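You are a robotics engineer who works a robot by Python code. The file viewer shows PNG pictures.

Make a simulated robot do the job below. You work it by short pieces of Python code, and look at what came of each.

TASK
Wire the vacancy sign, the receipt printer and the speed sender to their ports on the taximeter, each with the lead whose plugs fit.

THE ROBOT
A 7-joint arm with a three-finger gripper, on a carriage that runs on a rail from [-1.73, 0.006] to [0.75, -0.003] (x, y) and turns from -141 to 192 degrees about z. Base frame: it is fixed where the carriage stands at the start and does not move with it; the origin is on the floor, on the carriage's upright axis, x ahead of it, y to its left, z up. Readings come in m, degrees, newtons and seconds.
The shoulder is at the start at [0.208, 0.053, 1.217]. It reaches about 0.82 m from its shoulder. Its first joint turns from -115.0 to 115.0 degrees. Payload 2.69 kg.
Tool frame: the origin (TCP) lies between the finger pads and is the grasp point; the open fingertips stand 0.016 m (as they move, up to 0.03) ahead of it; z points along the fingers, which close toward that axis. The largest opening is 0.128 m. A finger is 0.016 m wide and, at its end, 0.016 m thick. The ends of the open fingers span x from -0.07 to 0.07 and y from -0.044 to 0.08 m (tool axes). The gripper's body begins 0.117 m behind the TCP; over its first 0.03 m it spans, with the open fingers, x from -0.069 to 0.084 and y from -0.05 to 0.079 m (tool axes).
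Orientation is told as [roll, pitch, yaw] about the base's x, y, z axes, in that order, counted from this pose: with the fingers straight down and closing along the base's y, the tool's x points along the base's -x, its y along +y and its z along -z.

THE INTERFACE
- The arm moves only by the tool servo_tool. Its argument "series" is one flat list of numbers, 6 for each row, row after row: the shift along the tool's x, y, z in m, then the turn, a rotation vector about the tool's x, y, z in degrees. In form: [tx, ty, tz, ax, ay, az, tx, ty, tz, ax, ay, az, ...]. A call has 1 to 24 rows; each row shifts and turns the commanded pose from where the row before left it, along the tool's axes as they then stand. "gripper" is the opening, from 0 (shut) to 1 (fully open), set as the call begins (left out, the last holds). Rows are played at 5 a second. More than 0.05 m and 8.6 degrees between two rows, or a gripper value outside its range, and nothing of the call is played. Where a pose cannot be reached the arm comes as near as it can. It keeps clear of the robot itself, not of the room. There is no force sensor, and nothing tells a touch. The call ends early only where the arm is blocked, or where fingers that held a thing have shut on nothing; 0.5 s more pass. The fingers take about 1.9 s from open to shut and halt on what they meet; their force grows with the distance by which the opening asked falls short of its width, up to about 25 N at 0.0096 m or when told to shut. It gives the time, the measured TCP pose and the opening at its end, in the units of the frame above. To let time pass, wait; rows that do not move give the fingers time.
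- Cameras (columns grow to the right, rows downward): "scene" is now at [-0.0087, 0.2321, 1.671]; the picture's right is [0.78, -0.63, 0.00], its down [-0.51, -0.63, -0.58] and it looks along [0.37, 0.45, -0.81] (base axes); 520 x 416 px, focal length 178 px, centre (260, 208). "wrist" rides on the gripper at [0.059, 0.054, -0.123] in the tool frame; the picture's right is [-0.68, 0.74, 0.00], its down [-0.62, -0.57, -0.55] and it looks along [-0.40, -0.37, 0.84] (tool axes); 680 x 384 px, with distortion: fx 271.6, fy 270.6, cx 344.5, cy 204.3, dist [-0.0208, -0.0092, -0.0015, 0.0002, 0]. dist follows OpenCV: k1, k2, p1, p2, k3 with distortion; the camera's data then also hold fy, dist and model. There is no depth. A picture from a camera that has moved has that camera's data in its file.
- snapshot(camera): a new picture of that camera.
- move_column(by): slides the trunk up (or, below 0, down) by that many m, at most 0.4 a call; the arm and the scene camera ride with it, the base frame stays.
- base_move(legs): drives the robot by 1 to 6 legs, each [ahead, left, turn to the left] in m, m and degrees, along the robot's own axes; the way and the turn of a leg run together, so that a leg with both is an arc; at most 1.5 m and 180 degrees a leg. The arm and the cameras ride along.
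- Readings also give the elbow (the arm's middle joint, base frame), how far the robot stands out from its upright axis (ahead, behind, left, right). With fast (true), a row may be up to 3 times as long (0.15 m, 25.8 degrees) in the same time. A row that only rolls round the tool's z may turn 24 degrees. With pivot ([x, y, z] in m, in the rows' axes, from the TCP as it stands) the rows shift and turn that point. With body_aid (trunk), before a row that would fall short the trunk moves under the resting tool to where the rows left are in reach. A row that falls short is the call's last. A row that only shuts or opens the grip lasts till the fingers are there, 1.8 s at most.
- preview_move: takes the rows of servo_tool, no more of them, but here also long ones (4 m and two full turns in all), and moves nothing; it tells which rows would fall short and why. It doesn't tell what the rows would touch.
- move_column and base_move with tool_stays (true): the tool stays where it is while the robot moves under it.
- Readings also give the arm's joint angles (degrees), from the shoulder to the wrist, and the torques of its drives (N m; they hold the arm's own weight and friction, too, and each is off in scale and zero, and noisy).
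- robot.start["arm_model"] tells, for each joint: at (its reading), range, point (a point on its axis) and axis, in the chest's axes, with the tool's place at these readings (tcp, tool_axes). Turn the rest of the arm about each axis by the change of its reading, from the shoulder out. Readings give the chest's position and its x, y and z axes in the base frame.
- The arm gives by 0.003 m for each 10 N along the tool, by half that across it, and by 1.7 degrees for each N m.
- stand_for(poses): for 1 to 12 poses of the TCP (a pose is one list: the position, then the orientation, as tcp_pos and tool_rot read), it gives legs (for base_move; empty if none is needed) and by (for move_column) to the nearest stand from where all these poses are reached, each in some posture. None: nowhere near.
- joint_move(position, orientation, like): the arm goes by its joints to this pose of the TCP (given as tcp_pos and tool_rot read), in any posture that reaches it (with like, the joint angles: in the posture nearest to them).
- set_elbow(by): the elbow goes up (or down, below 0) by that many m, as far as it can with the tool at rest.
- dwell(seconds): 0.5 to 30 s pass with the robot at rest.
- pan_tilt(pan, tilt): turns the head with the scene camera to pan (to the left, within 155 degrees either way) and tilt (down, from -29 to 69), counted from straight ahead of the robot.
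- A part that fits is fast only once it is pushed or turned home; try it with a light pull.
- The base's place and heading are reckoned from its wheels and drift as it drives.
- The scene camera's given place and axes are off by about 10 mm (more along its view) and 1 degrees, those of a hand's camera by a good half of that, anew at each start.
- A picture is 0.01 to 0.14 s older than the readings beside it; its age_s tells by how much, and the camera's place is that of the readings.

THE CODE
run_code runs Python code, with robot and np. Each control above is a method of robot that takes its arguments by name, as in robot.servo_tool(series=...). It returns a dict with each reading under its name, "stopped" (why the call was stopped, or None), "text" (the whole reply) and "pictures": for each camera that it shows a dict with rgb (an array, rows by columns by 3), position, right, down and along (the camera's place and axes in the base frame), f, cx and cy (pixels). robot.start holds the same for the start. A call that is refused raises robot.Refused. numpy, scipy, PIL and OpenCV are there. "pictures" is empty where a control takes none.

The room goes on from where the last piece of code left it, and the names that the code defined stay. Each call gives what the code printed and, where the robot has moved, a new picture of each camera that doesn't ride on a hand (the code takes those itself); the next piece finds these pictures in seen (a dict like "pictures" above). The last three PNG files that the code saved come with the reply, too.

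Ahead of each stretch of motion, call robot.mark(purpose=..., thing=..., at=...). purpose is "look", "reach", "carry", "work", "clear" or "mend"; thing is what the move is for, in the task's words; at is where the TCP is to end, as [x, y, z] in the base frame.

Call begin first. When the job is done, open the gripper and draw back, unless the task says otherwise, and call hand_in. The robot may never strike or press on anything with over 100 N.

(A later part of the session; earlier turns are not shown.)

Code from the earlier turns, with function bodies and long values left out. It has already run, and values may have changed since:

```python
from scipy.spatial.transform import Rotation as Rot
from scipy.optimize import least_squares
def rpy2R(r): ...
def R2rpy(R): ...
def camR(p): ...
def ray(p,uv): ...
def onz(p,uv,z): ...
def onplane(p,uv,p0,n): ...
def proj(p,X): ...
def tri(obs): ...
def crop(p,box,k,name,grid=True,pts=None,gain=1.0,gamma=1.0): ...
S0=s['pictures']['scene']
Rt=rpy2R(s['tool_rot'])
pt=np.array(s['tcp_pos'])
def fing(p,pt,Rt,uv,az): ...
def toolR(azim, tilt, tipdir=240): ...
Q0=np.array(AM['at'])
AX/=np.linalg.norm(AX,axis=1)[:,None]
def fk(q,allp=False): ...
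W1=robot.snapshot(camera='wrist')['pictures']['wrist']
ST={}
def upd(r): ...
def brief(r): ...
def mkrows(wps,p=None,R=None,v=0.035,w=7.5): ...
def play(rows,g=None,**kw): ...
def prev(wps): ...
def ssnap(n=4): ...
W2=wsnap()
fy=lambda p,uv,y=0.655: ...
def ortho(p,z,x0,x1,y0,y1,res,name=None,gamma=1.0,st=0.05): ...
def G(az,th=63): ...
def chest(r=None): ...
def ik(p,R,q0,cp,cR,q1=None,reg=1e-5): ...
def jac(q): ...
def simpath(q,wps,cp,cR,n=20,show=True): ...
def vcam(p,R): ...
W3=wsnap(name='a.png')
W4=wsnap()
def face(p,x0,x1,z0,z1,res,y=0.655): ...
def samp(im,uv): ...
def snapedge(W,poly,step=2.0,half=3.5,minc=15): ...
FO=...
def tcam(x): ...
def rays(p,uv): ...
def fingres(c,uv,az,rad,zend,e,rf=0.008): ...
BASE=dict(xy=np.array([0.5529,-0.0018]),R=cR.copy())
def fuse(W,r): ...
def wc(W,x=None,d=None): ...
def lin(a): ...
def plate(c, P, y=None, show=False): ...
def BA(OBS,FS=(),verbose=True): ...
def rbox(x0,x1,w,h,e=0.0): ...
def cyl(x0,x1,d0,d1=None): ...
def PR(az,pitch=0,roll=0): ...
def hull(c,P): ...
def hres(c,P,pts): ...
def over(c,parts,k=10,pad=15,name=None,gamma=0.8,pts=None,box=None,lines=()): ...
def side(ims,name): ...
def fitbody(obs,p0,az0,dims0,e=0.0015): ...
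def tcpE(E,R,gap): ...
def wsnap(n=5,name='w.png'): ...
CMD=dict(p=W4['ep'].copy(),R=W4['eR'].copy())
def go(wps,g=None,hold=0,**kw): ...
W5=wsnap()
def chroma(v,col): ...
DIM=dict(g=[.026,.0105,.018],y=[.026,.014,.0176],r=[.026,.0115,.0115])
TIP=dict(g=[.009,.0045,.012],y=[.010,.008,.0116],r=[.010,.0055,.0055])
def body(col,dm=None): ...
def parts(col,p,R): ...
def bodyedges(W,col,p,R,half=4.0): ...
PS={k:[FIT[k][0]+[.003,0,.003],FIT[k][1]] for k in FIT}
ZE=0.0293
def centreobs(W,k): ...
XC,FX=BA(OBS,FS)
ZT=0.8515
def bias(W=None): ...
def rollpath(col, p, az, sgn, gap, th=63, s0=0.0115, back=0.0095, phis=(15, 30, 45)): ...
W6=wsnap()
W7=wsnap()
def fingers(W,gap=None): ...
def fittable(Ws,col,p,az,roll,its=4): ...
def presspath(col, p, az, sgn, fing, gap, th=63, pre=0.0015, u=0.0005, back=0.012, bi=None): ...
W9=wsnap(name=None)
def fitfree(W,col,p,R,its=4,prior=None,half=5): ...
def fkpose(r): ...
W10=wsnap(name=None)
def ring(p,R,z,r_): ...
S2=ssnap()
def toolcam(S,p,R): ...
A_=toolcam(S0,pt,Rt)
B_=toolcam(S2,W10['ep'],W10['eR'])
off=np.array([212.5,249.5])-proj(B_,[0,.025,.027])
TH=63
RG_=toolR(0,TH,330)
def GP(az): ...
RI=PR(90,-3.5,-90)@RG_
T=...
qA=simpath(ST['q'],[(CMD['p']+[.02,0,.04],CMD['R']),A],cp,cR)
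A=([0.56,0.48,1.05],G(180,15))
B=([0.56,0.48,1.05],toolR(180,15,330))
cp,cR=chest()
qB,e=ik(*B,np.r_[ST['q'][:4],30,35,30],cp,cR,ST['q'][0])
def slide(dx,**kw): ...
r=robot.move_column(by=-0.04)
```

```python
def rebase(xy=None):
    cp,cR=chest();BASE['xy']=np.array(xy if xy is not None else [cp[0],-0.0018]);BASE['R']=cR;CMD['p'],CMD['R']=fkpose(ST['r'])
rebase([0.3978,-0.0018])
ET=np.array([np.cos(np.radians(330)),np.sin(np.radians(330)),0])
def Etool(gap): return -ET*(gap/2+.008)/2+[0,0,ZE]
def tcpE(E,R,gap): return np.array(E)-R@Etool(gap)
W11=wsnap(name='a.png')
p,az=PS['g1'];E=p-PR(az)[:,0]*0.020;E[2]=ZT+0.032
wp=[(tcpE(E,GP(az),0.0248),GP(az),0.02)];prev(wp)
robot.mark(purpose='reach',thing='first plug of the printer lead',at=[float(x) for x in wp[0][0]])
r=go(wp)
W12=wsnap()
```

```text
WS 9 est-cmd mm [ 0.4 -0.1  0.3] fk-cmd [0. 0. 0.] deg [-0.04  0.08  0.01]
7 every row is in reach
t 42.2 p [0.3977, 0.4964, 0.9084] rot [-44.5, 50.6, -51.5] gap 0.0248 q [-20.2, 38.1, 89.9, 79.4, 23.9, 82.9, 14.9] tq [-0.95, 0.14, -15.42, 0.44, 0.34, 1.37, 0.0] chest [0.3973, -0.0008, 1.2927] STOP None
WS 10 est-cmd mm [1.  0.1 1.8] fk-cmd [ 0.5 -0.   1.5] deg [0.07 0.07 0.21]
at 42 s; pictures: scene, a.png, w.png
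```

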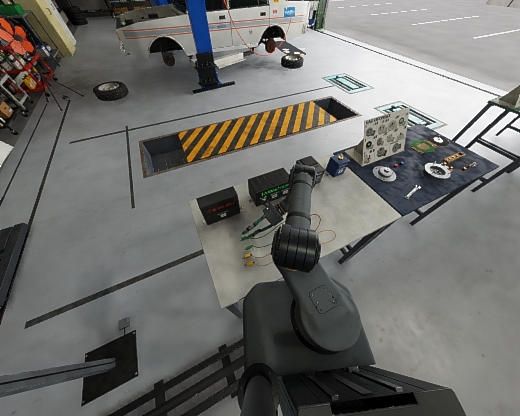

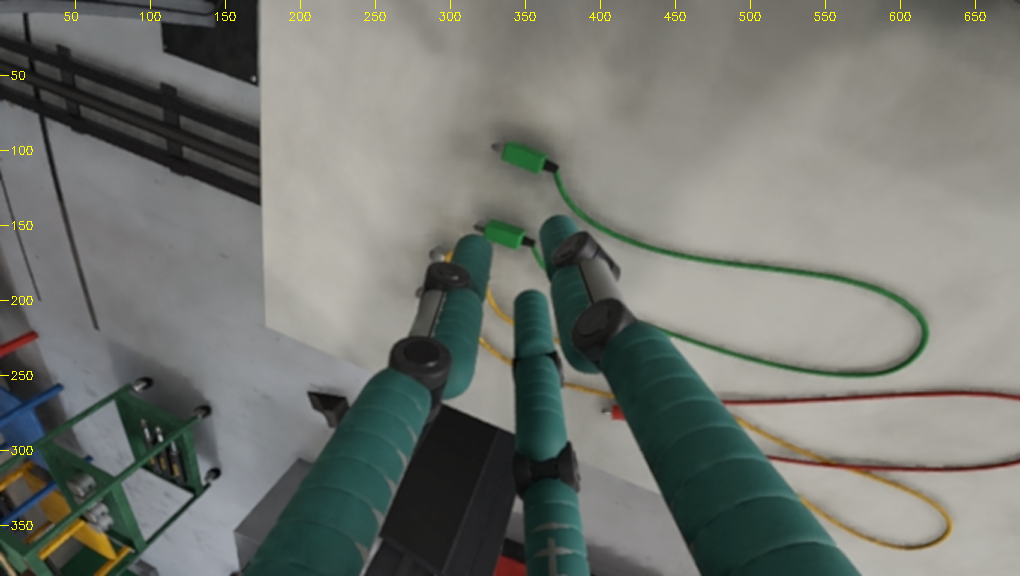

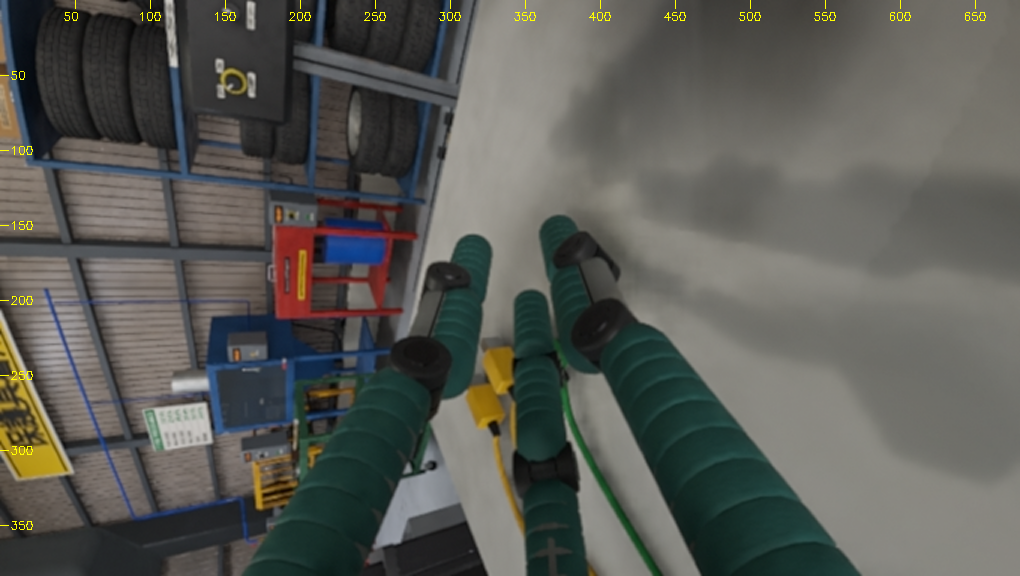

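```python
PS['g2']=[np.array([0.3572,0.4387,0.8603]),183.4];PS['y1']=[np.array([0.3327,0.4027,0.8603]),172.5];PS['y2']=[np.array([0.328,0.363,0.8603]),172.5]
print(PS)
ims=[]
for k,W in (('g1',W11),('g2',W11),('y1',W12),('y2',W12)):
    p,az,ED=fittable([W],k[0],*PS[k],0);ims.append(over(wc(W),parts(k[0],p,PR(az)),k=6,pad=8,pts=ED[0]))
    if k=='g1': g1n=[p,az]
side(ims,'a.png')
over(wc(W12),parts('g',g1n[0],PR(g1n[1])),k=6,box=(300,120,440,260),name='b.png');
```

```text
{'g2': [array([0.3572, 0.4387, 0.8603]), 183.4], 'g1': [array([0.3552, 0.4962, 0.8603]), np.float64(180.13971911146183)], 'y2': [array([0.328 , 0.363 , 0.8603]), 172.5], 'y1': [array([0.3327, 0.4027, 0.8603]), 172.5]}
g front [0.353  0.4956 0.8603] az 179.5 rms 0.24 59
g front [0.3553 0.4382 0.8603] az 182.1 rms 0.13 49
y front [0.3329 0.4031 0.8603] az 172.2 rms 0.29 39
y front [0.3282 0.3635 0.8603] az 174.0 rms 0.25 42
at 42 s; pictures: a.png, b.png
```

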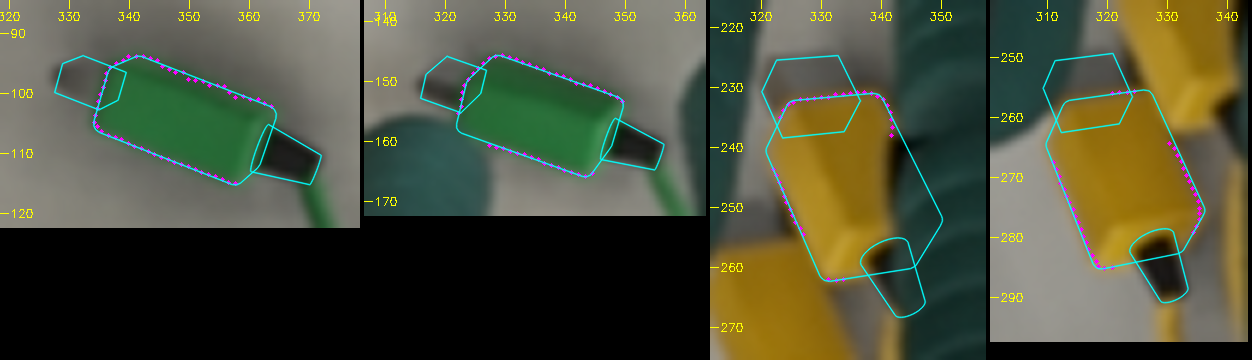

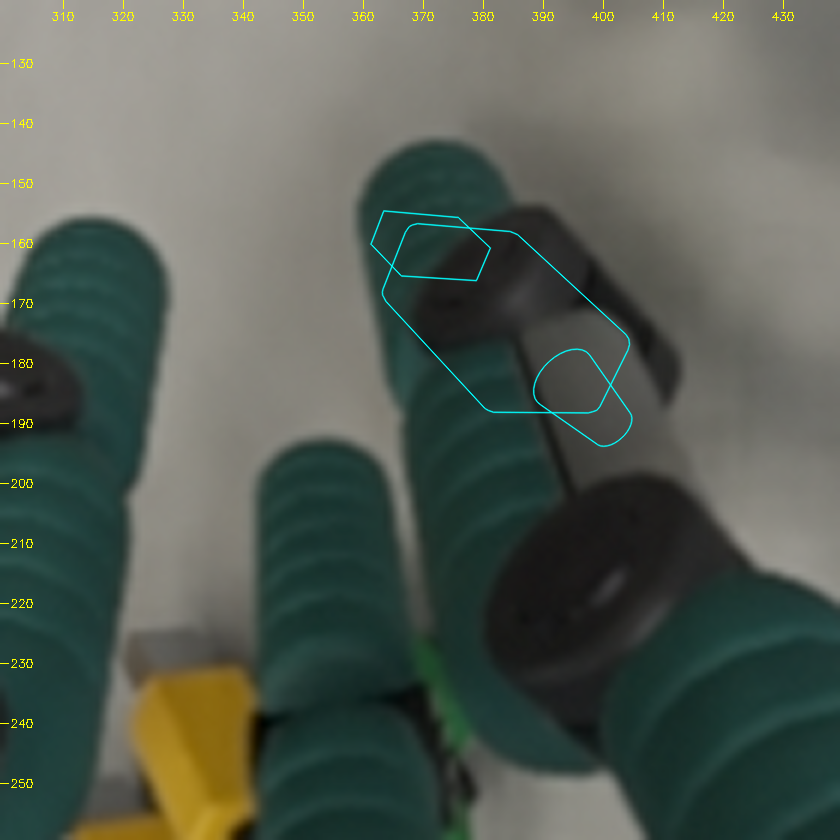

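```python
PS['g1']=[np.array([0.3547,0.4962,0.8603]),180.0]
def pinchpose(p,az,gap,back=0.0148,ez=0.0066):
    E=np.array(p)-PR(az)[:,0]*back;E[2]=ZT+ez;return tcpE(E,GP(az),gap)
p,az=PS['g1'];tp=pinchpose(p,az,0.0212)+bias()
robot.mark(purpose='reach',thing='first plug of the printer lead',at=[float(x) for x in tp])
r=go([(tp,GP(az),0.009)],g=0.172)
W13=wsnap(name=None)
def Enow(W): return W['ep']+W['eR']@Etool(W['r']['finger_gap'])
print('E',Enow(W13)-[0,0,ZT])
fittable([W13],'y',*PS['y1'],0);fittable([W13],'y',*PS['y2'],0);p2,az2,ED=fittable([W13],'g',p,az,0)
side([crop(W13,(290,120,410,250),5,None,gamma=.7),over(wc(W13),parts('g',p2,PR(az2))+fingers(W13)[::2],k=5,box=(290,120,410,250),pts=ED[0])],'a.png')
```

```text
t 43.4 p [0.3898, 0.4948, 0.8798] rot [-44.7, 50.7, -52.1] gap 0.0225 q [-19.4, 36.5, 95.7, 74.4, 25.5, 82.4, 14.7] tq [-1.18, 0.41, -15.04, 0.26, 0.37, 1.39, 0.0] chest [0.397, -0.0011, 1.2927] STOP None
WS 11 est-cmd mm [-0.2 -1.4  1.2] fk-cmd [-0.6 -1.3  1. ] deg [ 0.03  0.27 -0.08]
E [0.3684 0.4948 0.0058]
y front [0.333  0.4028 0.8603] az 172.8 rms 0.12 18
y front [0.3284 0.3642 0.8603] az 171.1 rms 0.37 34
g front [0.3558 0.4971 0.8603] az 178.6 rms 0.21 54
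at 43 s; pictures: scene, a.png
```

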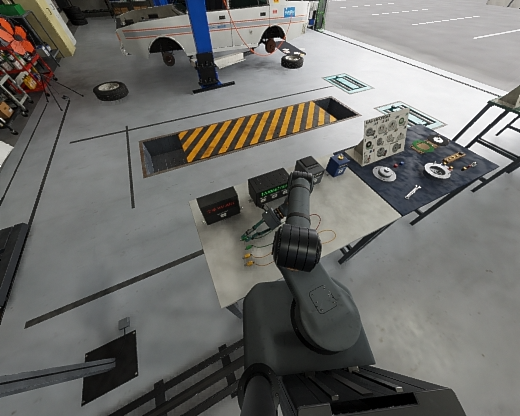

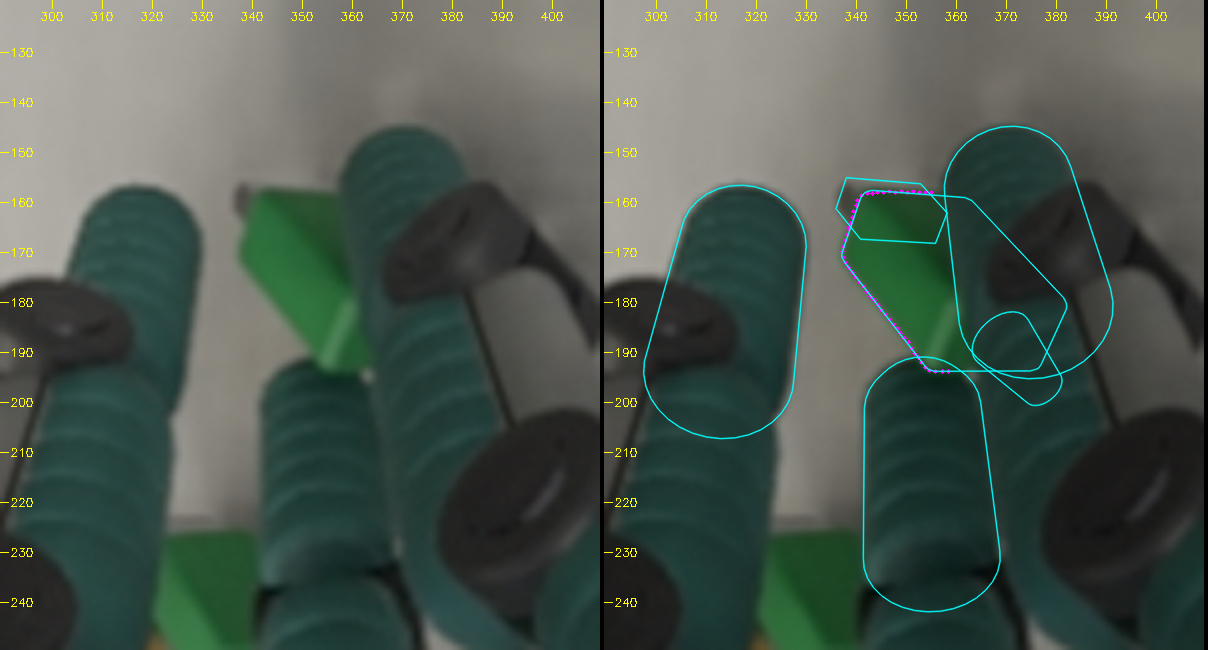

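```python
tp=CMD['p']+[0.0018,0.0017,0.0003]
robot.mark(purpose='reach',thing='first plug of the printer lead',at=[float(x) for x in tp])
r=go([(tp,None)],g=0.05,hold=3)
W14=wsnap(name=None);print('E',Enow(W14)-[0,0,ZT])
p2,R2,pts=fitfree(W14,'g',p2,PR(az2),prior=lambda a,b:[((body('g')@b.T+a)[:,2].min()-ZT)*3e3])
side([crop(W14,(300,125,400,230),6,None,gamma=.7),over(wc(W14),parts('g',p2,R2)+fingers(W14)[::2],k=6,box=(300,125,400,230),pts=pts)],'a.png')
```

```text
t 44.3 p [0.3928, 0.4971, 0.8802] rot [-44.7, 50.7, -52.1] gap 0.0159 q [-19.2, 36.2, 95.6, 73.9, 25.3, 82.8, 15.0] tq [-0.5, -0.19, -15.15, 0.07, 0.31, 1.49, 0.05] chest [0.397, -0.001, 1.2927] STOP None
WS 12 est-cmd mm [-0.2 -0.4  2. ] fk-cmd [-0.7 -0.5  1.7] deg [ 0.05  0.25 -0.09]
E [0.3694 0.4974 0.0083]
g front [0.3541 0.4976 0.8608] az,pitch,roll [178.5   0.8  -1.6] rms 0.16 40
at 44 s; pictures: scene, a.png
```

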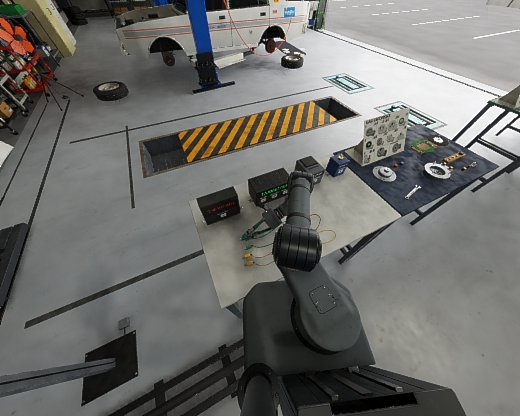

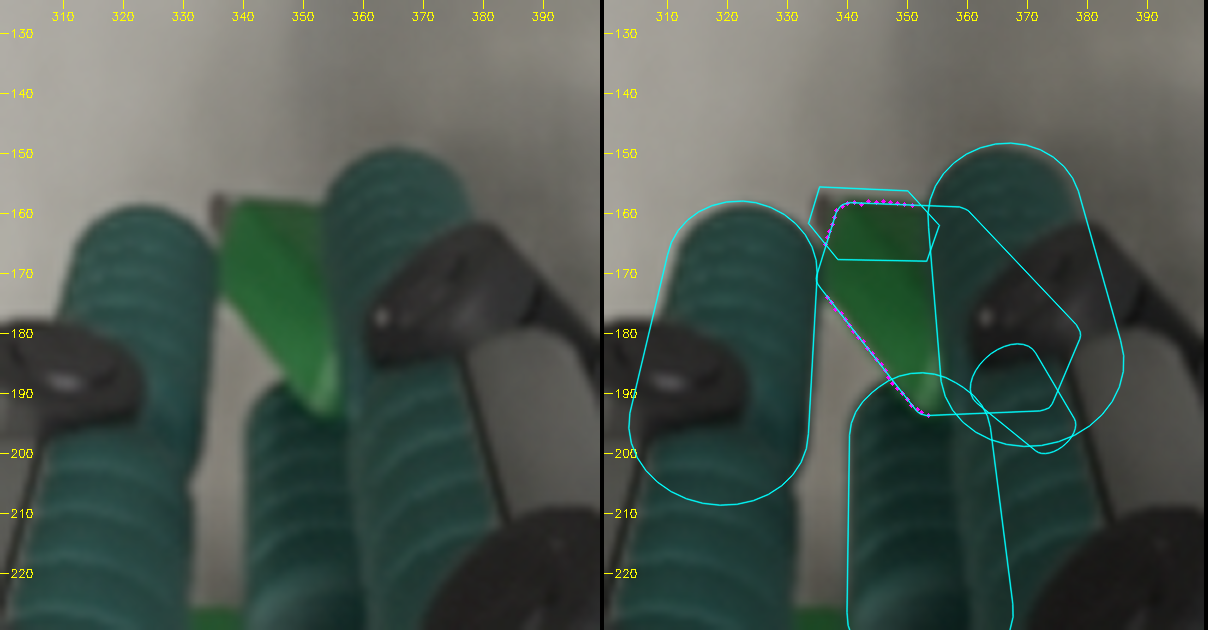

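```python
HAND={}
def sethand(W,p,R): HAND['p']=W['eR'].T@(p-W['ep']);HAND['R']=W['eR'].T@R
def fithand(W,col,p=None,R=None,sa=1.0,sz=1.0,sp=3.0,show='a.png'):
    # plug pose in the hand: centred between the two fingers and flat to them
    if p is None: p=W['ep']+W['eR']@HAND['p'];R=W['eR']@HAND['R']
    N=W['eR']@RG_.T;E=Enow(W);c0=p-R[:,0]*0.022;a0=Rot.from_matrix(N.T@R).as_rotvec()
    def prior(a,b):
        c=a-b[:,0]*0.022;d=N.T@(c-c0)*1e3;rv=np.degrees(Rot.from_matrix(N.T@b).as_rotvec())
        return [d[0]/sa*.6,(c-E)@N[:,1]*1e3/0.3*.6,d[2]/sz*.6,rv[0]/2*.6,(rv[1]-np.degrees(a0[1]))/sp*.6,rv[2]/1*.6]
    p,R,pts=fitfree(W,col,p,R,prior=prior,half=4);sethand(W,p,R)
    print('in hand: front from E mm',(N.T@(p-E)*1e3).round(1),'rot',np.degrees(Rot.from_matrix(N.T@R).as_rotvec()).round(1))
    if show: side([crop(W,(305,115,390,210),7,None,gamma=.7),over(wc(W),parts(col,p,R),k=7,box=(305,115,390,210),pts=pts)],show)
    return p,R
def carry(p,R,v=0.03):
    Rt=R@HAND['R'].T;return (np.array(p)-Rt@HAND['p'],Rt,v)
p2,R2=fithand(W14,'g',p2,R2,show=None)
wp=[carry([0.362,0.499,0.885],PR(178,0,0),.012),carry([0.43,0.515,0.925],PR(163,0,-8),.025),carry([0.54,0.54,0.935],PR(138,0,-28))]
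wp2=[carry([0.66,0.58,0.93],PR(105,-3,-66)),carry([0.7086,0.615,0.91],PR(90,-3.5,-90),.02)]
prev(wp+wp2)
robot.mark(purpose='carry',thing='printer lead plug to the PRINTER port of the taximeter',at=[float(x) for x in wp2[-1][0]])
r=go(wp)
W15=wsnap();fithand(W15,'g');crop(ssnap(),(220,150,370,280),7,'b.png',gamma=.7);
```

```text
g front [0.3544 0.4977 0.8609] az,pitch,roll [179.2   0.1  -1. ] rms 0.18 40
in hand: front from E mm [15.  -0.2  1. ] rot [-1.   0.1 -0.7]
23 every row is in reach
t 47.2 p [0.5622, 0.5083, 0.9523] rot [-0.6, 65.7, -55.2] gap 0.0159 q [-23.0, 76.0, 81.3, 101.7, 50.8, 76.6, -24.4] tq [-0.82, 0.75, -14.4, 1.11, -0.04, 1.35, 0.05] chest [0.3969, -0.001, 1.2922] STOP None
WS 13 est-cmd mm [ 0.9 -0.4 -0.7] fk-cmd [ 1.2 -0.4 -1. ] deg [-0.21 -0.01 -0.18]
g front [0.5412 0.5401 0.9335] az,pitch,roll [136.6  -2.2 -26.5] rms 0.24 20
in hand: front from E mm [15.2 -0.3  0.2] rot [ 0.4  2.6 -0.8]
at 47 s; pictures: scene, w.png, a.png, b.png
```

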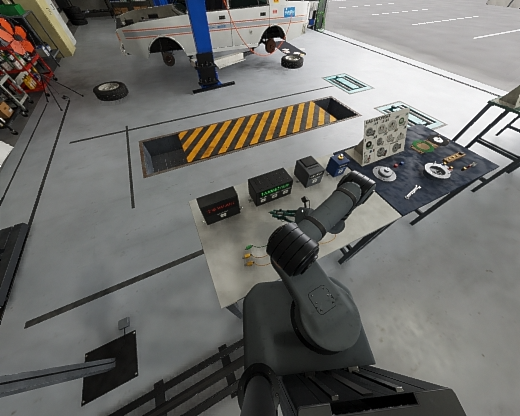

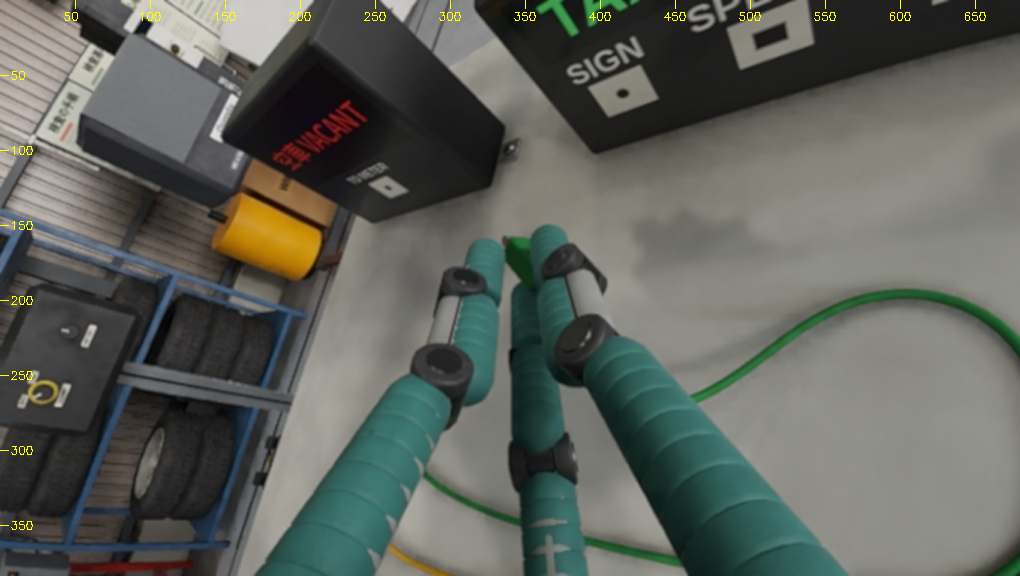

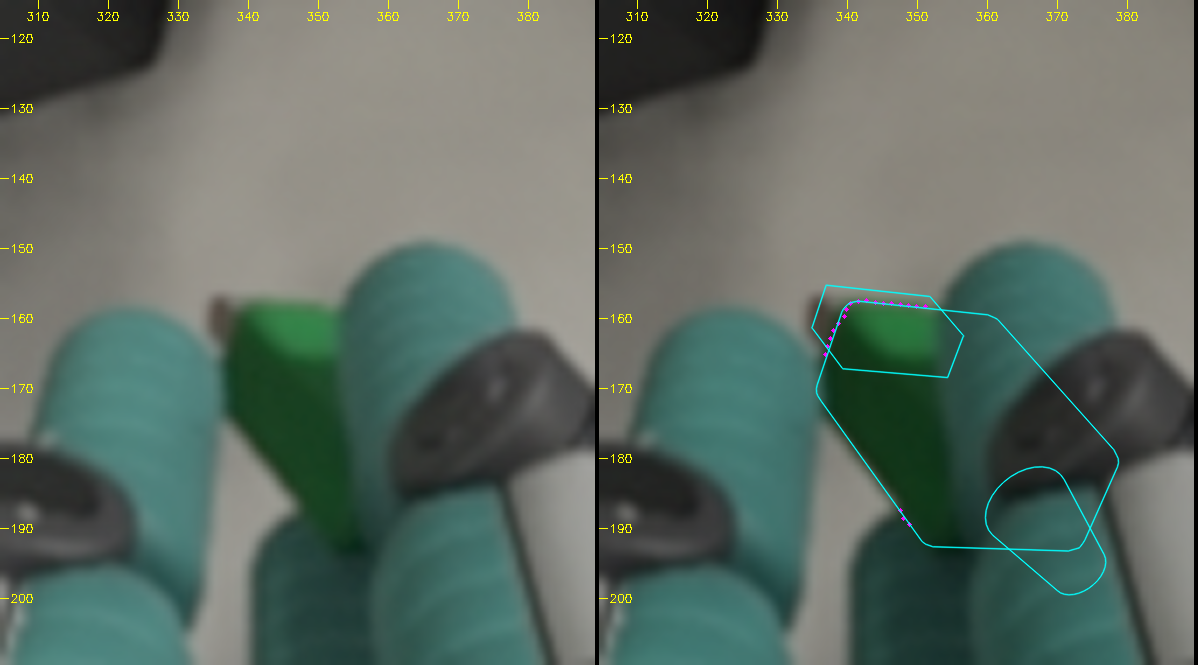

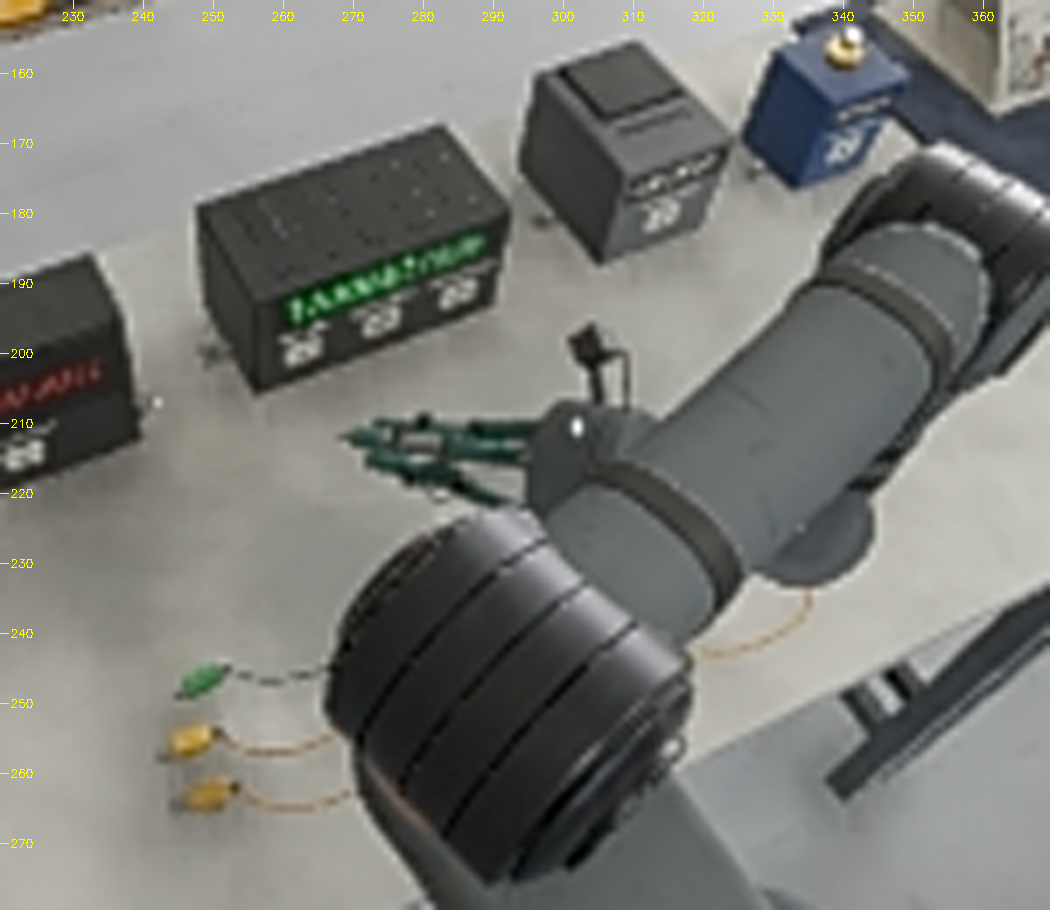

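```python
sethand(W14,p2,R2)
def axes(q):
    R=np.eye(3);out=[]
    for i in range(7):
        out.append(R@AX[i]);R=R@Rot.from_rotvec(AX[i]*np.radians(q[i]-Q0[i])).as_matrix()
    return np.array(out)
def armover(S,r,name,box,k=8):
    cp,cR=chest(r);q=r['joint angles'];p,R,pts=fk(q,True);pts=pts@cR.T+cp;ax=axes(q)@cR.T;wr=pts[5];print('wrist',wr,'axes',ax[4:].round(2))
    return over(S,[],k=k,box=box,gamma=.6,name=name,lines=[np.array([pts[3],pts[4],wr,cp+cR@p]),np.array([wr,wr-0.08*ax[5]])],pts=proj(S,wr+0.05*ax[5]))
S3=ssnap();a=armover(S3,ST['r'],None,(280,170,370,260),6)
b=armover(S2,W10['r'],None,(205,170,295,260),6);side([a,b],'a.png')
cp,cR=chest();q=simpath(ST['q'],wp2,cp,cR);print(axes(q)[4:]@cR.T,cp+cR@fk(q,True)[2][5])
crop(W15,(370,0,570,100),6,'b.png',gamma=.7);
```

```text
wrist [0.7106 0.3007 1.0664] axes [[-0.05 -0.01 -1.  ]
 [ 0.46  0.71 -0.53]
 [-0.53  0.74 -0.41]]
wrist [0.6414 0.5049 1.0202] axes [[ 0.03  0.07 -1.  ]
 [-0.27 -0.78 -0.57]
 [-0.89 -0.   -0.45]]
[0.653 0.54  0.94 ] [-47. 100.  93. 100.  89.  98. -80.] margin 35
[0.689 0.578 0.913] [-55.  93. 108.  77. 113. 110. -99.] margin 35
[[-0.0791 -0.0488 -0.9957]
 [ 0.8138  0.1025 -0.5721]
 [ 0.4517  0.8893 -0.0726]] [0.5628 0.3286 0.9332]
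at 47 s; pictures: a.png, b.png
```

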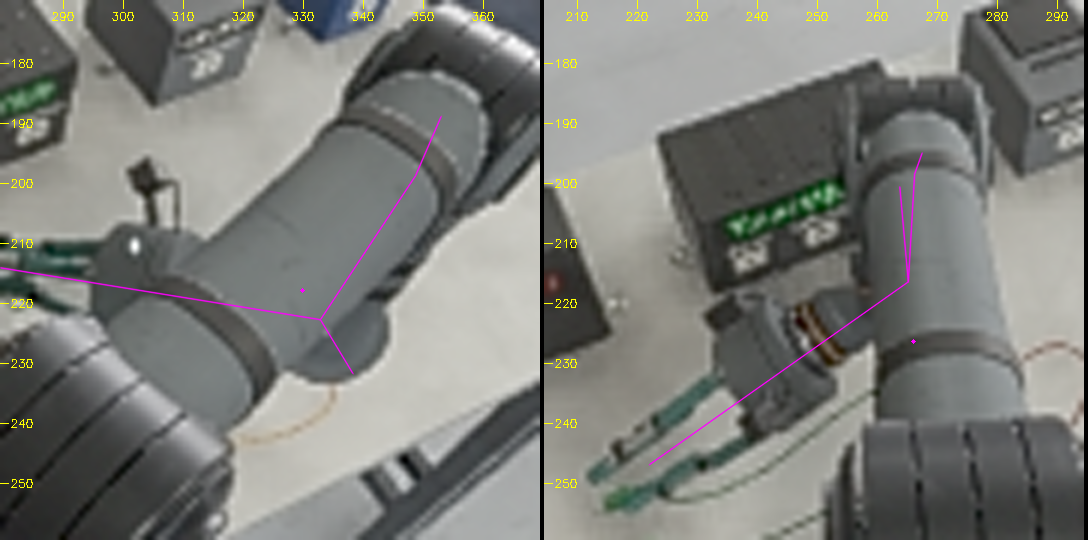

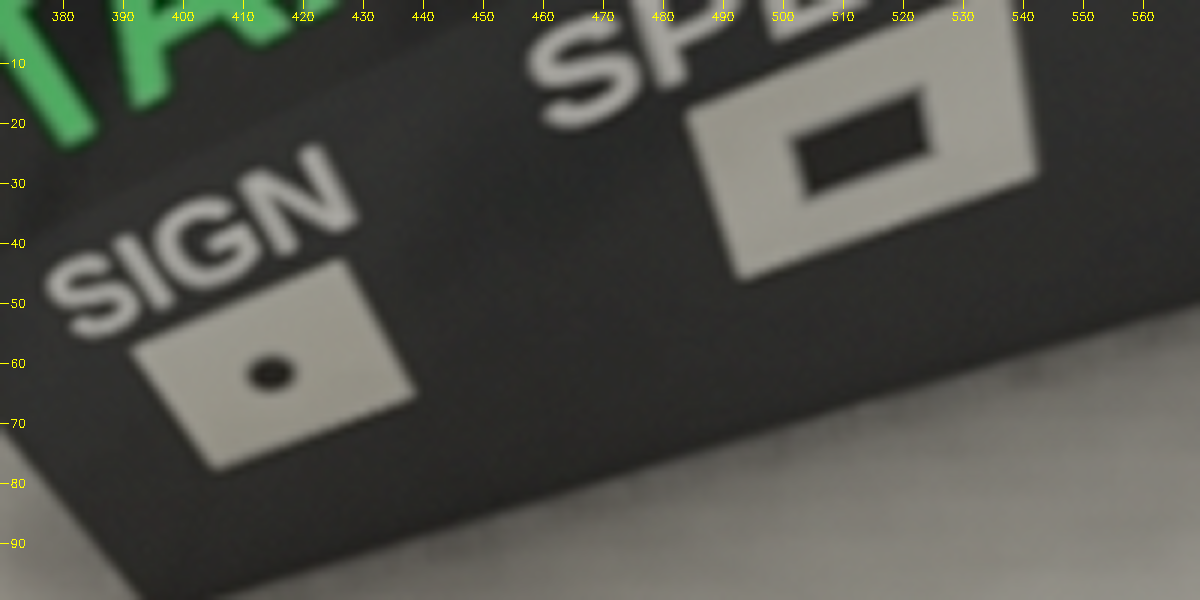

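```python
wp2=[carry([0.66,0.58,0.93],PR(105,-3,-66)),carry([0.7086,0.615,0.91],PR(90,-3,-90),.02)]
r=go(wp2)
W16=wsnap();crop(W16,(280,70,420,210),7,'a.png',gamma=.7);S3=ssnap();armover(S3,ST['r'],'b.png',(220,150,370,280),7);
```

```text
t 49.9 p [0.6889, 0.5759, 0.9105] rot [85.7, 29.0, -29.2] gap 0.0159 q [-55.0, 92.8, 109.3, 76.2, 112.8, 110.9, -99.7] tq [-1.11, 0.16, -15.19, -1.21, 0.04, 1.3, 0.06] chest [0.3969, -0.001, 1.2922] STOP None
WS 14 est-cmd mm [-0.4 -1.7 -2.4] fk-cmd [-0.5 -1.9 -2.4] deg [-0.07 -0.05 -0.19]
wrist [0.5608 0.3276 0.9288] axes [[-0.08 -0.05 -1.  ]
 [ 0.81  0.11 -0.57]
 [ 0.45  0.89 -0.06]]
at 50 s; pictures: scene, w.png, a.png, b.png
```

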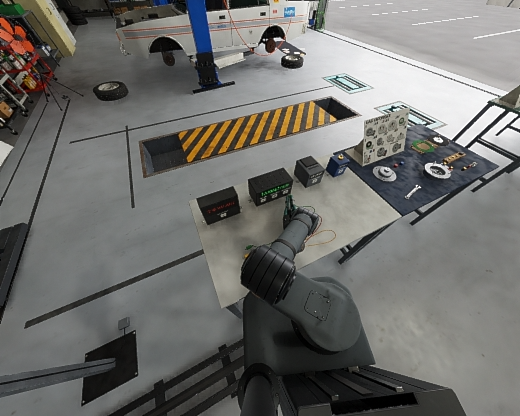

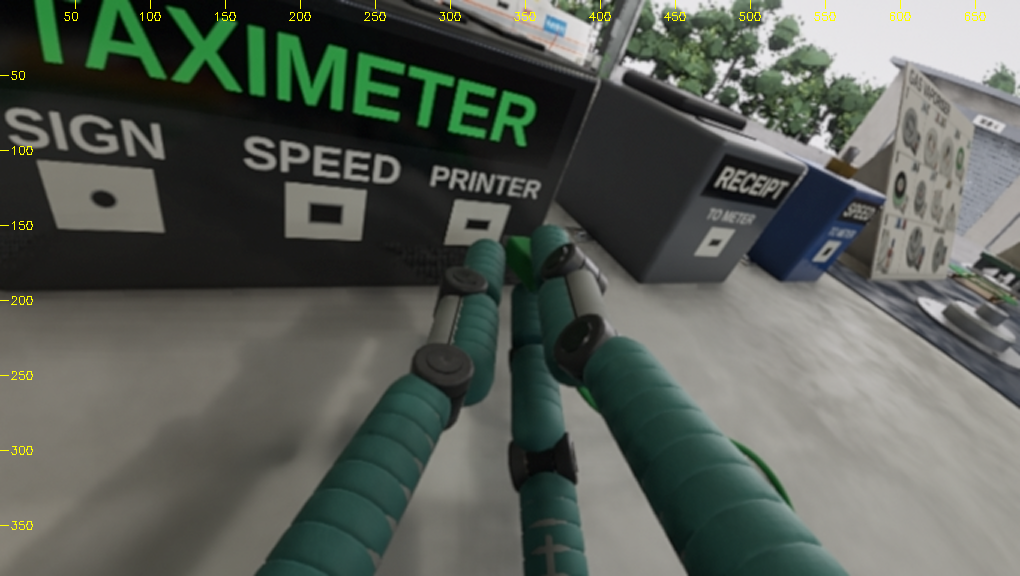

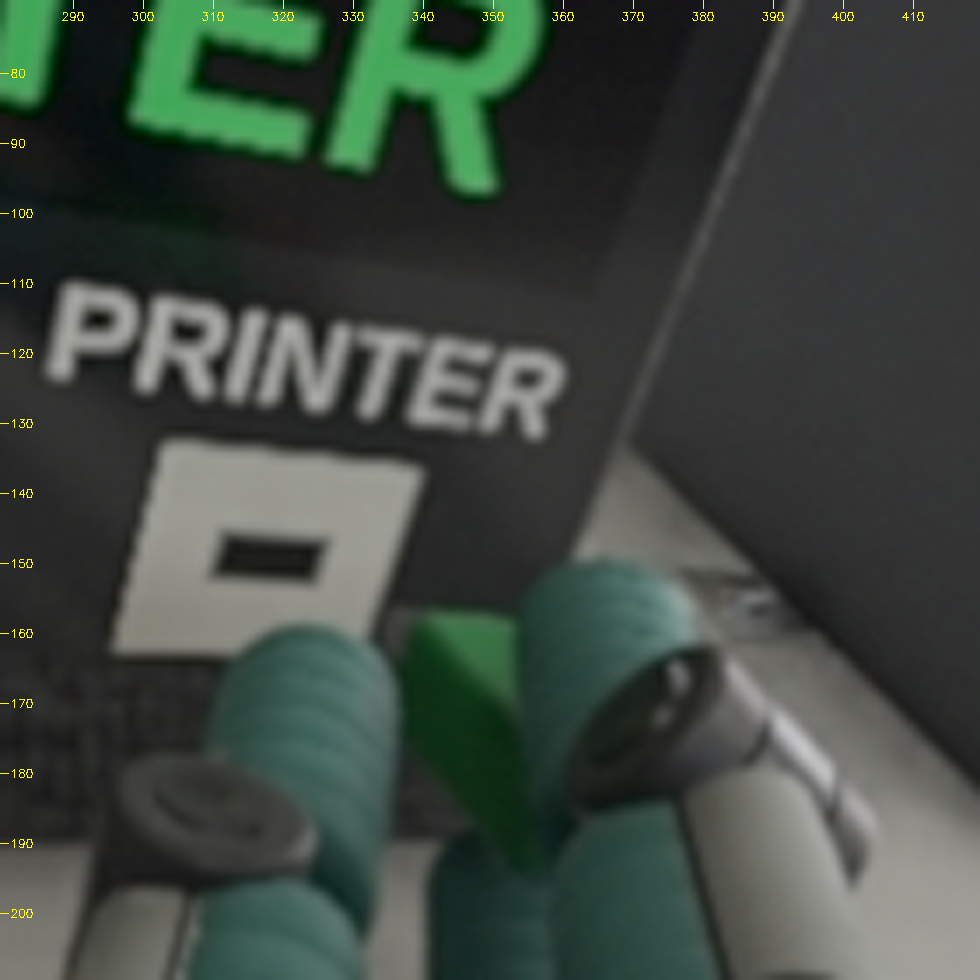

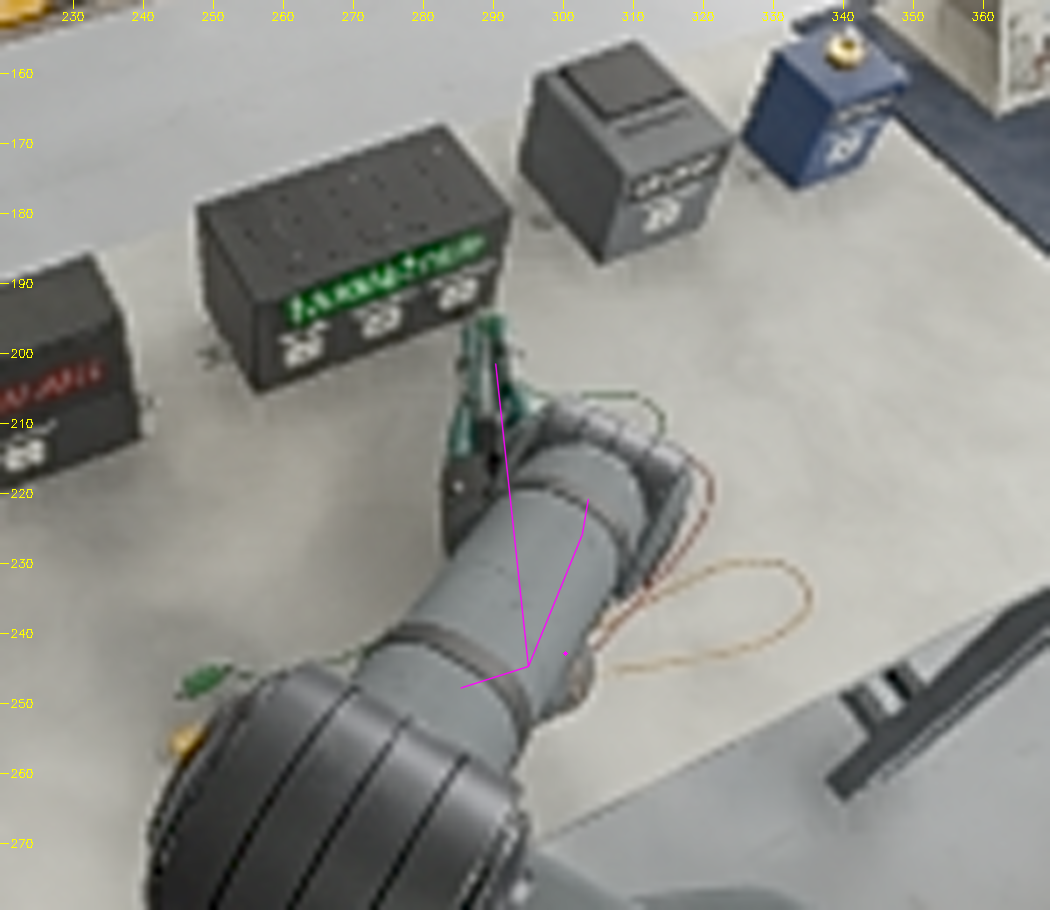

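```python
PLATE=[0.0325,0.027];HOLE=dict(g=[.0135,.006],y=[.013,.009],r=[.007,.007])
PORT=dict(tS=('r',np.array([0.5595,0.6545,0.8981])),tV=('y',np.array([0.634,0.6545,0.8981])),tP=('g',np.array([0.7085,0.6545,0.8981])))
def portsamples(col,PLATE=PLATE,HOLE=HOLE):
    out=[]
    for (a,b),sg,n,hole in ((PLATE,1,14,0),(HOLE[col],-1,5,1)):
        if hole and col=='r':
            for t in np.arange(0,6.28,np.pi/8): out.append([a/2*np.cos(t),0,a/2*np.sin(t),-np.sin(t),0,np.cos(t),sg*np.cos(t),0,sg*np.sin(t)])
            continue
        for u in np.linspace(-1,1,n):
            for s_ in (1,-1):
                out.append([u*(a/2-.002),0,s_*b/2,1,0,0,0,0,sg*s_]);out.append([s_*a/2,0,u*(b/2-.002),0,0,1,sg*s_,0,0])
    return np.array(out)   # point, tangent, normal from bright to dark
def portedges(W,c,col,P,occ,half):
    S=portsamples(col);uv=proj(c,S[:,:3]+P);t=proj(c,S[:,:3]+P+S[:,3:6]*1e-3)-uv;t/=np.linalg.norm(t,axis=1)[:,None];n=np.c_[t[:,1],-t[:,0]]
    n*=np.sign(((proj(c,S[:,:3]+P+S[:,6:]*1e-3)-uv)*n).sum(1))[:,None]
    ok=(uv[:,0]>4)&(uv[:,0]<675)&(uv[:,1]>4)&(uv[:,1]<379)
    for O in occ: ok&=hres(wc(W),O,uv)>3
    ss=np.arange(-half-1.8,half+1.81,0.1);I=[];Q=[]
    for i in np.where(ok)[0]:
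        v=samp(W['rgb'],uv[i]+ss[:,None]*n[i]).mean(1);d=v[:-36]-v[36:];j=d.argmax()
        if d[j]<20 or j in (0,len(d)-1): continue
        seg=v[j:j+37];m=(seg[0]+seg[-1])/2;k=np.argmax(seg<m);I.append(i);Q.append(uv[i]+n[i]*(ss[j+k]-0.1*(m-seg[k])/(seg[k-1]-seg[k])))
    return np.array(I,int),np.array(Q).reshape(-1,2),n[I]
def occl(W,col=None):
    o=fingers(W)
    if col: o+=parts(col,W['ep']+W['eR']@HAND['p'],W['eR']@HAND['R'])
    return o
def camshift(c,x,about):
    Rr=Rot.from_rotvec(np.radians(x[3:6])).as_matrix();c=dict(c);M=Rr@camR(c)
    c.update(position=about+Rr@(c['position']-about)+np.array(x[:3])*1e-3,right=M[:,0],down=M[:,1],along=M[:,2]);return c
def portfit(W,keys,col=None,x0=None,srot=0.3,st=5.0,xp=None,name=None,quiet=False):
    c0=wc(W);xp=np.zeros(6) if xp is None else np.array(xp,float);x=xp.copy() if x0 is None else np.array(x0,float);ab=W['ep']+W['eR']@HAND['p'];occ=occl(W,col)
    for half in (6,4,2,1.5):
        c=camshift(c0,x,ab);ED=[portedges(W,c,*PORT[k],occ,half) for k in keys]
        def f(x):
            c=camshift(c0,x,ab)
            return np.concatenate([((proj(c,portsamples(PORT[k][0])[I,:3]+PORT[k][1])-Q)*N).sum(1)/0.5 for k,(I,Q,N) in zip(keys,ED) if len(I)>1]+[(x[:3]-xp[:3])/st,(x[3:]-xp[3:])/srot])
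        o=least_squares(f,x,loss='soft_l1');x=o.x
    if not quiet: print('shift',x.round(2),'sd',np.sqrt(np.diag(np.linalg.inv(o.jac.T@o.jac))).round(2),'rms',(o.fun[:-6].std()*.5).round(2),len(o.fun)-6)
    W['x']=x;W['ab']=ab;W['ED']=ED;W['keys']=keys
    return x
VW=[(W2,['tS','tV','tP'],None),(W3,['tS','tV','tP'],None),(W1,['tP'],None),(W15,['tS','tV'],'g'),(W16,['tS','tV','tP'],'g')]
for W,ks,col in VW: portfit(W,ks,col)
def f(x):
    pl=x[0:2]*1e-3;ho=dict(g=x[2:4]*1e-3,y=x[4:6]*1e-3,r=x[[6,6]]*1e-3);e=[];xc=XC+x[14:20]
    for i,(W,ks,col) in enumerate(VW):
        d=x[20+6*i:26+6*i];e.append(d/[.5,.5,.5,.06,.06,.06]);c=wc(W,xc,d+(np.r_[x[11:14],0,0,0] if i>2 else 0))
        for k,(I,Q,N) in zip(ks,W['ED']):
            P=PORT['tV'][1]+x[8:11]*1e-3+[x[7]*1e-3*{'tS':-1,'tV':0,'tP':1}[k],0,0]
            e.append(((proj(c,portsamples(PORT[k][0],pl,ho)[I,:3]+P)-Q)*N).sum(1)/0.6)
    c=tcam(xc);e+=[np.concatenate([fingres(c,uv[::2],az,0.07215,0.0159,0.0039,0.0077) for az,uv in FO.items()])/8e-4,x[14:17]/.7,x[17:20]/.15,x[11:14]/[4,2,.7]]
    return np.concatenate(e)
o=least_squares(f,np.r_[32.5,27,13.5,6,13,9,7,74.5,np.zeros(12+30)],loss='soft_l1',max_nfev=20);x=o.x;print(x[:8].round(2),x[8:11].round(2),x[11:14].round(2),x[14:20].round(2));print(x[20:].reshape(-1,6).round(2));print(np.sqrt(np.diag(np.linalg.inv(o.jac.T@o.jac)))[:20].round(2))
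XJ=x.copy()
```

```text
shift [ 0.31 -0.55  1.74 -0.34  0.01  0.1 ] sd [0.82 0.65 1.17 0.38 0.16 0.2 ] rms 0.16 224
shift [ 0.28 -0.01  1.31 -0.2   0.01  0.1 ] sd [1.18 0.89 1.17 0.29 0.21 0.18] rms 0.12 206
shift [-0.37  0.44 -0.95 -0.02 -0.03  0.02] sd [1.51 2.01 2.85 0.27 0.28 0.28] rms 0.12 76
shift [ 0.78 -0.78  4.63 -0.98 -0.32 -0.15] sd [0.57 0.38 0.67 0.34 0.21 0.23] rms 0.23 140
shift [ 2.16 -0.29  4.43 -1.79 -0.05  0.25] sd [0.14 0.21 0.26 0.33 0.07 0.12] rms 0.25 209
[32.36 26.57 13.64  5.81 13.33  9.27  6.65 74.99] [-0.45  2.32 -2.76] [ 1.06 -0.17  0.64] [ 0.14 -0.37  0.14 -0.09  0.01 -0.13]
[[ 0.19 -0.33 -0.31 -0.02  0.   -0.01]
 [-0.01 -0.02 -0.03  0.   -0.01  0.01]
 [-0.19  0.38  0.04  0.03  0.01  0.01]
 [-0.16 -0.17 -0.05 -0.01 -0.02  0.02]
 [ 0.18  0.16  0.36  0.   -0.02  0.04]]
[0.16 0.14 0.26 0.29 0.17 0.22 0.15 0.34 0.49 1.2  1.22 0.71 0.71 0.78 0.24 0.28 0.35 0.08 0.07 0.05]
at 50 s; pictures: none, as the robot has not moved
```

```python
XC=XC+XJ[14:20];PLATE[:]=XJ[0:2]*1e-3;HOLE.update(g=XJ[2:4]*1e-3,y=XJ[4:6]*1e-3,r=XJ[[6,6]]*1e-3)
Pm=PORT['tV'][1]+XJ[8:11]*1e-3
PORT.update(tS=('r',Pm-[.075,0,0]),tV=('y',Pm.copy()),tP=('g',Pm+[.075,0,0]));print(PORT,XC)
def bodyedges(W,col,p,R,half=4.0):
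    c=wc(W);ps=parts(col,p,R);uv,h=hull(c,ps[0]);V=uv[h.vertices];V=np.vstack([V,V[:1]]);sl=np.r_[0,np.cumsum(np.linalg.norm(np.diff(V,axis=0),axis=1))]
    at=lambda s:np.c_[np.interp(s%sl[-1],sl,V[:,0]),np.interp(s%sl[-1],sl,V[:,1])]
    S=np.arange(0,sl[-1],1.2);C=at(S);T_=at(S+.7)-at(S-.7);T_/=np.linalg.norm(T_,axis=1)[:,None];N=np.c_[T_[:,1],-T_[:,0]]
    ok=(hres(c,ps[2],C)>2.5)&(C[:,0]>5)&(C[:,0]<674)&(C[:,1]>5)&(C[:,1]<378);fs=fingers(W)
    for i in (0,1,4,5): ok&=hres(c,fs[i],C)>2.0
    out=[];ss=np.arange(-half-2,half+2.01,0.1)
    for c0,n in zip(C[ok],N[ok]):
        rgb=samp(W['rgb'],c0+ss[:,None]*n);v=chroma(rgb,col)/(rgb.max(1)+10);d=v[:-40]-v[40:];i=d.argmax()
        if d[i]<0.15 or i in (0,len(d)-1) or v[i+40]>0.55*v[i]: continue
        j0=i+np.argmax(v[i:i+41]<(v[i]+v[i+40])/2);a,b=max(0,j0-20),min(len(ss)-1,j0+20)
        u=rgb[a]-rgb[b];seg=(rgb[a:b+1]-rgb[b])@u/(u@u);j=np.argmax(seg<.5);out.append(c0+(ss[a+j]-0.05)*n)
    return np.array(out).reshape(-1,2)
# plug sizes again with the sharper edge finder
views=dict(g2=[W4,W5,W6,W7,W9],y1=[W4,W5,W6,W7,W9],y2=[W4,W5]);ks=list(views)
for it in range(2):
    ED={k:[bodyedges(W,k[0],PS[k][0],PR(PS[k][1]),2.5) for W in views[k]] for k in ks};CS={k:[wc(W) for W in views[k]] for k in ks};ix={id(W):i for i,W in enumerate(views['g2'])}
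    def f(x):
        D=x[16:].reshape(-1,3);e=[D.ravel()/.5*2]
        for i,k in enumerate(ks):
            dm=(x[1:4] if k[0]=='g' else x[4:7])*1e-3;q=x[7+3*i:10+3*i];P=body(k[0],dm)@PR(q[2]).T+[q[0]*1e-3,q[1]*1e-3,x[0]*1e-3+dm[2]/2]
            e+=[hres(c,P+D[ix[id(W)]]*1e-3,pts) for c,pts,W in zip(CS[k],ED[k],views[k])]
        return np.concatenate(e)
    o=least_squares(f,np.r_[ZT*1e3,np.array(DIM['g'])*1e3,np.array(DIM['y'])*1e3,np.ravel([[*PS[k][0][:2]*1e3,PS[k][1]] for k in ks]),np.zeros(15)],loss='soft_l1',f_scale=.5,max_nfev=15);x=o.x
    ZT=x[0]*1e-3;DIM['g']=x[1:4]*1e-3;DIM['y']=x[4:7]*1e-3
    for i,k in enumerate(ks): q=x[7+3*i:10+3*i];PS[k]=[np.array([q[0]*1e-3,q[1]*1e-3,ZT+DIM[k[0]][2]/2]),q[2]]
print(ZT,DIM,PS,o.fun.std())
for W in (W14,W15,W16): p,R=fithand(W,'g')
def offset(W,key,col,show='b.png'):
    x=W['x'];Rr=Rot.from_rotvec(np.radians(x[3:])).as_matrix();p0=W['ep']+W['eR']@HAND['p'];R0_=W['eR']@HAND['R']
    p=W['ab']+Rr@(p0-W['ab'])+x[:3]*1e-3;R=Rr@R0_;tip=p+R[:,0]*TIP[col][0];P=PORT[key][1]
    print('front-port mm',((p-P)*1e3).round(1),'tip-port',((tip-P)*1e3).round(1),'az,pitch,roll',(Rot.from_matrix(R).as_euler('ZYX',degrees=True)*[1,-1,1]).round(1))
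    if show:
        c=camshift(wc(W),x,W['ab']);rect=lambda a,b:np.array([[-a,0,-b],[a,0,-b],[a,0,b],[-a,0,b],[-a,0,-b]])/2+P
        side([crop(W,(300,115,385,205),7,None,gamma=.7),over(c,parts(col,p,R)[:2],k=7,box=(300,115,385,205),lines=[rect(*PLATE),rect(*HOLE[col])])],show)
    return p,R
portfit(W16,['tS','tV','tP'],'g',srot=.15);offset(W16,'tP','g');
```

```text
{'tS': ('r', array([0.5585, 0.6568, 0.8953])), 'tV': ('y', array([0.6335, 0.6568, 0.8953])), 'tP': ('g', array([0.7085, 0.6568, 0.8953]))} [ 0.0115 -3.0892 -4.9948 -0.5071  0.0888  0.0945]
0.8507811488170963 {'g': array([0.0275, 0.0116, 0.0177]), 'y': array([0.0275, 0.0137, 0.0177]), 'r': [0.026, 0.0115, 0.0115]} {'g2': [array([0.3562, 0.4388, 0.8596]), np.float64(183.11349035542239)], 'g1': [array([0.3547, 0.4962, 0.8603]), 180.0], 'y2': [array([0.3271, 0.3629, 0.8596]), np.float64(172.74430531520176)], 'y1': [array([0.3317, 0.4025, 0.8596]), np.float64(172.87457999746837)]} 0.2795662347099466
g front [0.3538 0.4977 0.8603] az,pitch,roll [179.4  -1.1  -0.2] rms 0.29 41
in hand: front from E mm [15.6 -0.2  0.5] rot [-0.1  1.4 -0.5]
g front [0.5408 0.5402 0.9339] az,pitch,roll [137.9   0.1 -27. ] rms 0.15 41
in hand: front from E mm [15.6 -0.3  0.7] rot [-0.2 -0.1 -0.7]
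g front [0.7078 0.6137 0.9082] az,pitch,roll [ 92.4  -1.9 -87.8] rms 0.4 40
in hand: front from E mm [15.5 -0.8  1.5] rot [ 1.2 -2.5 -1.8]
shift [ 1.3   0.1   1.   -0.03  0.02  0.12] sd [0.11 0.17 0.15 0.14 0.06 0.09] rms 0.17 209
front-port mm [  0.5 -43.   13.8] tip-port [  0.2 -35.   13.6] az,pitch,roll [ 92.5  -1.9 -87.8]
at 50 s; pictures: a.png, b.png
```

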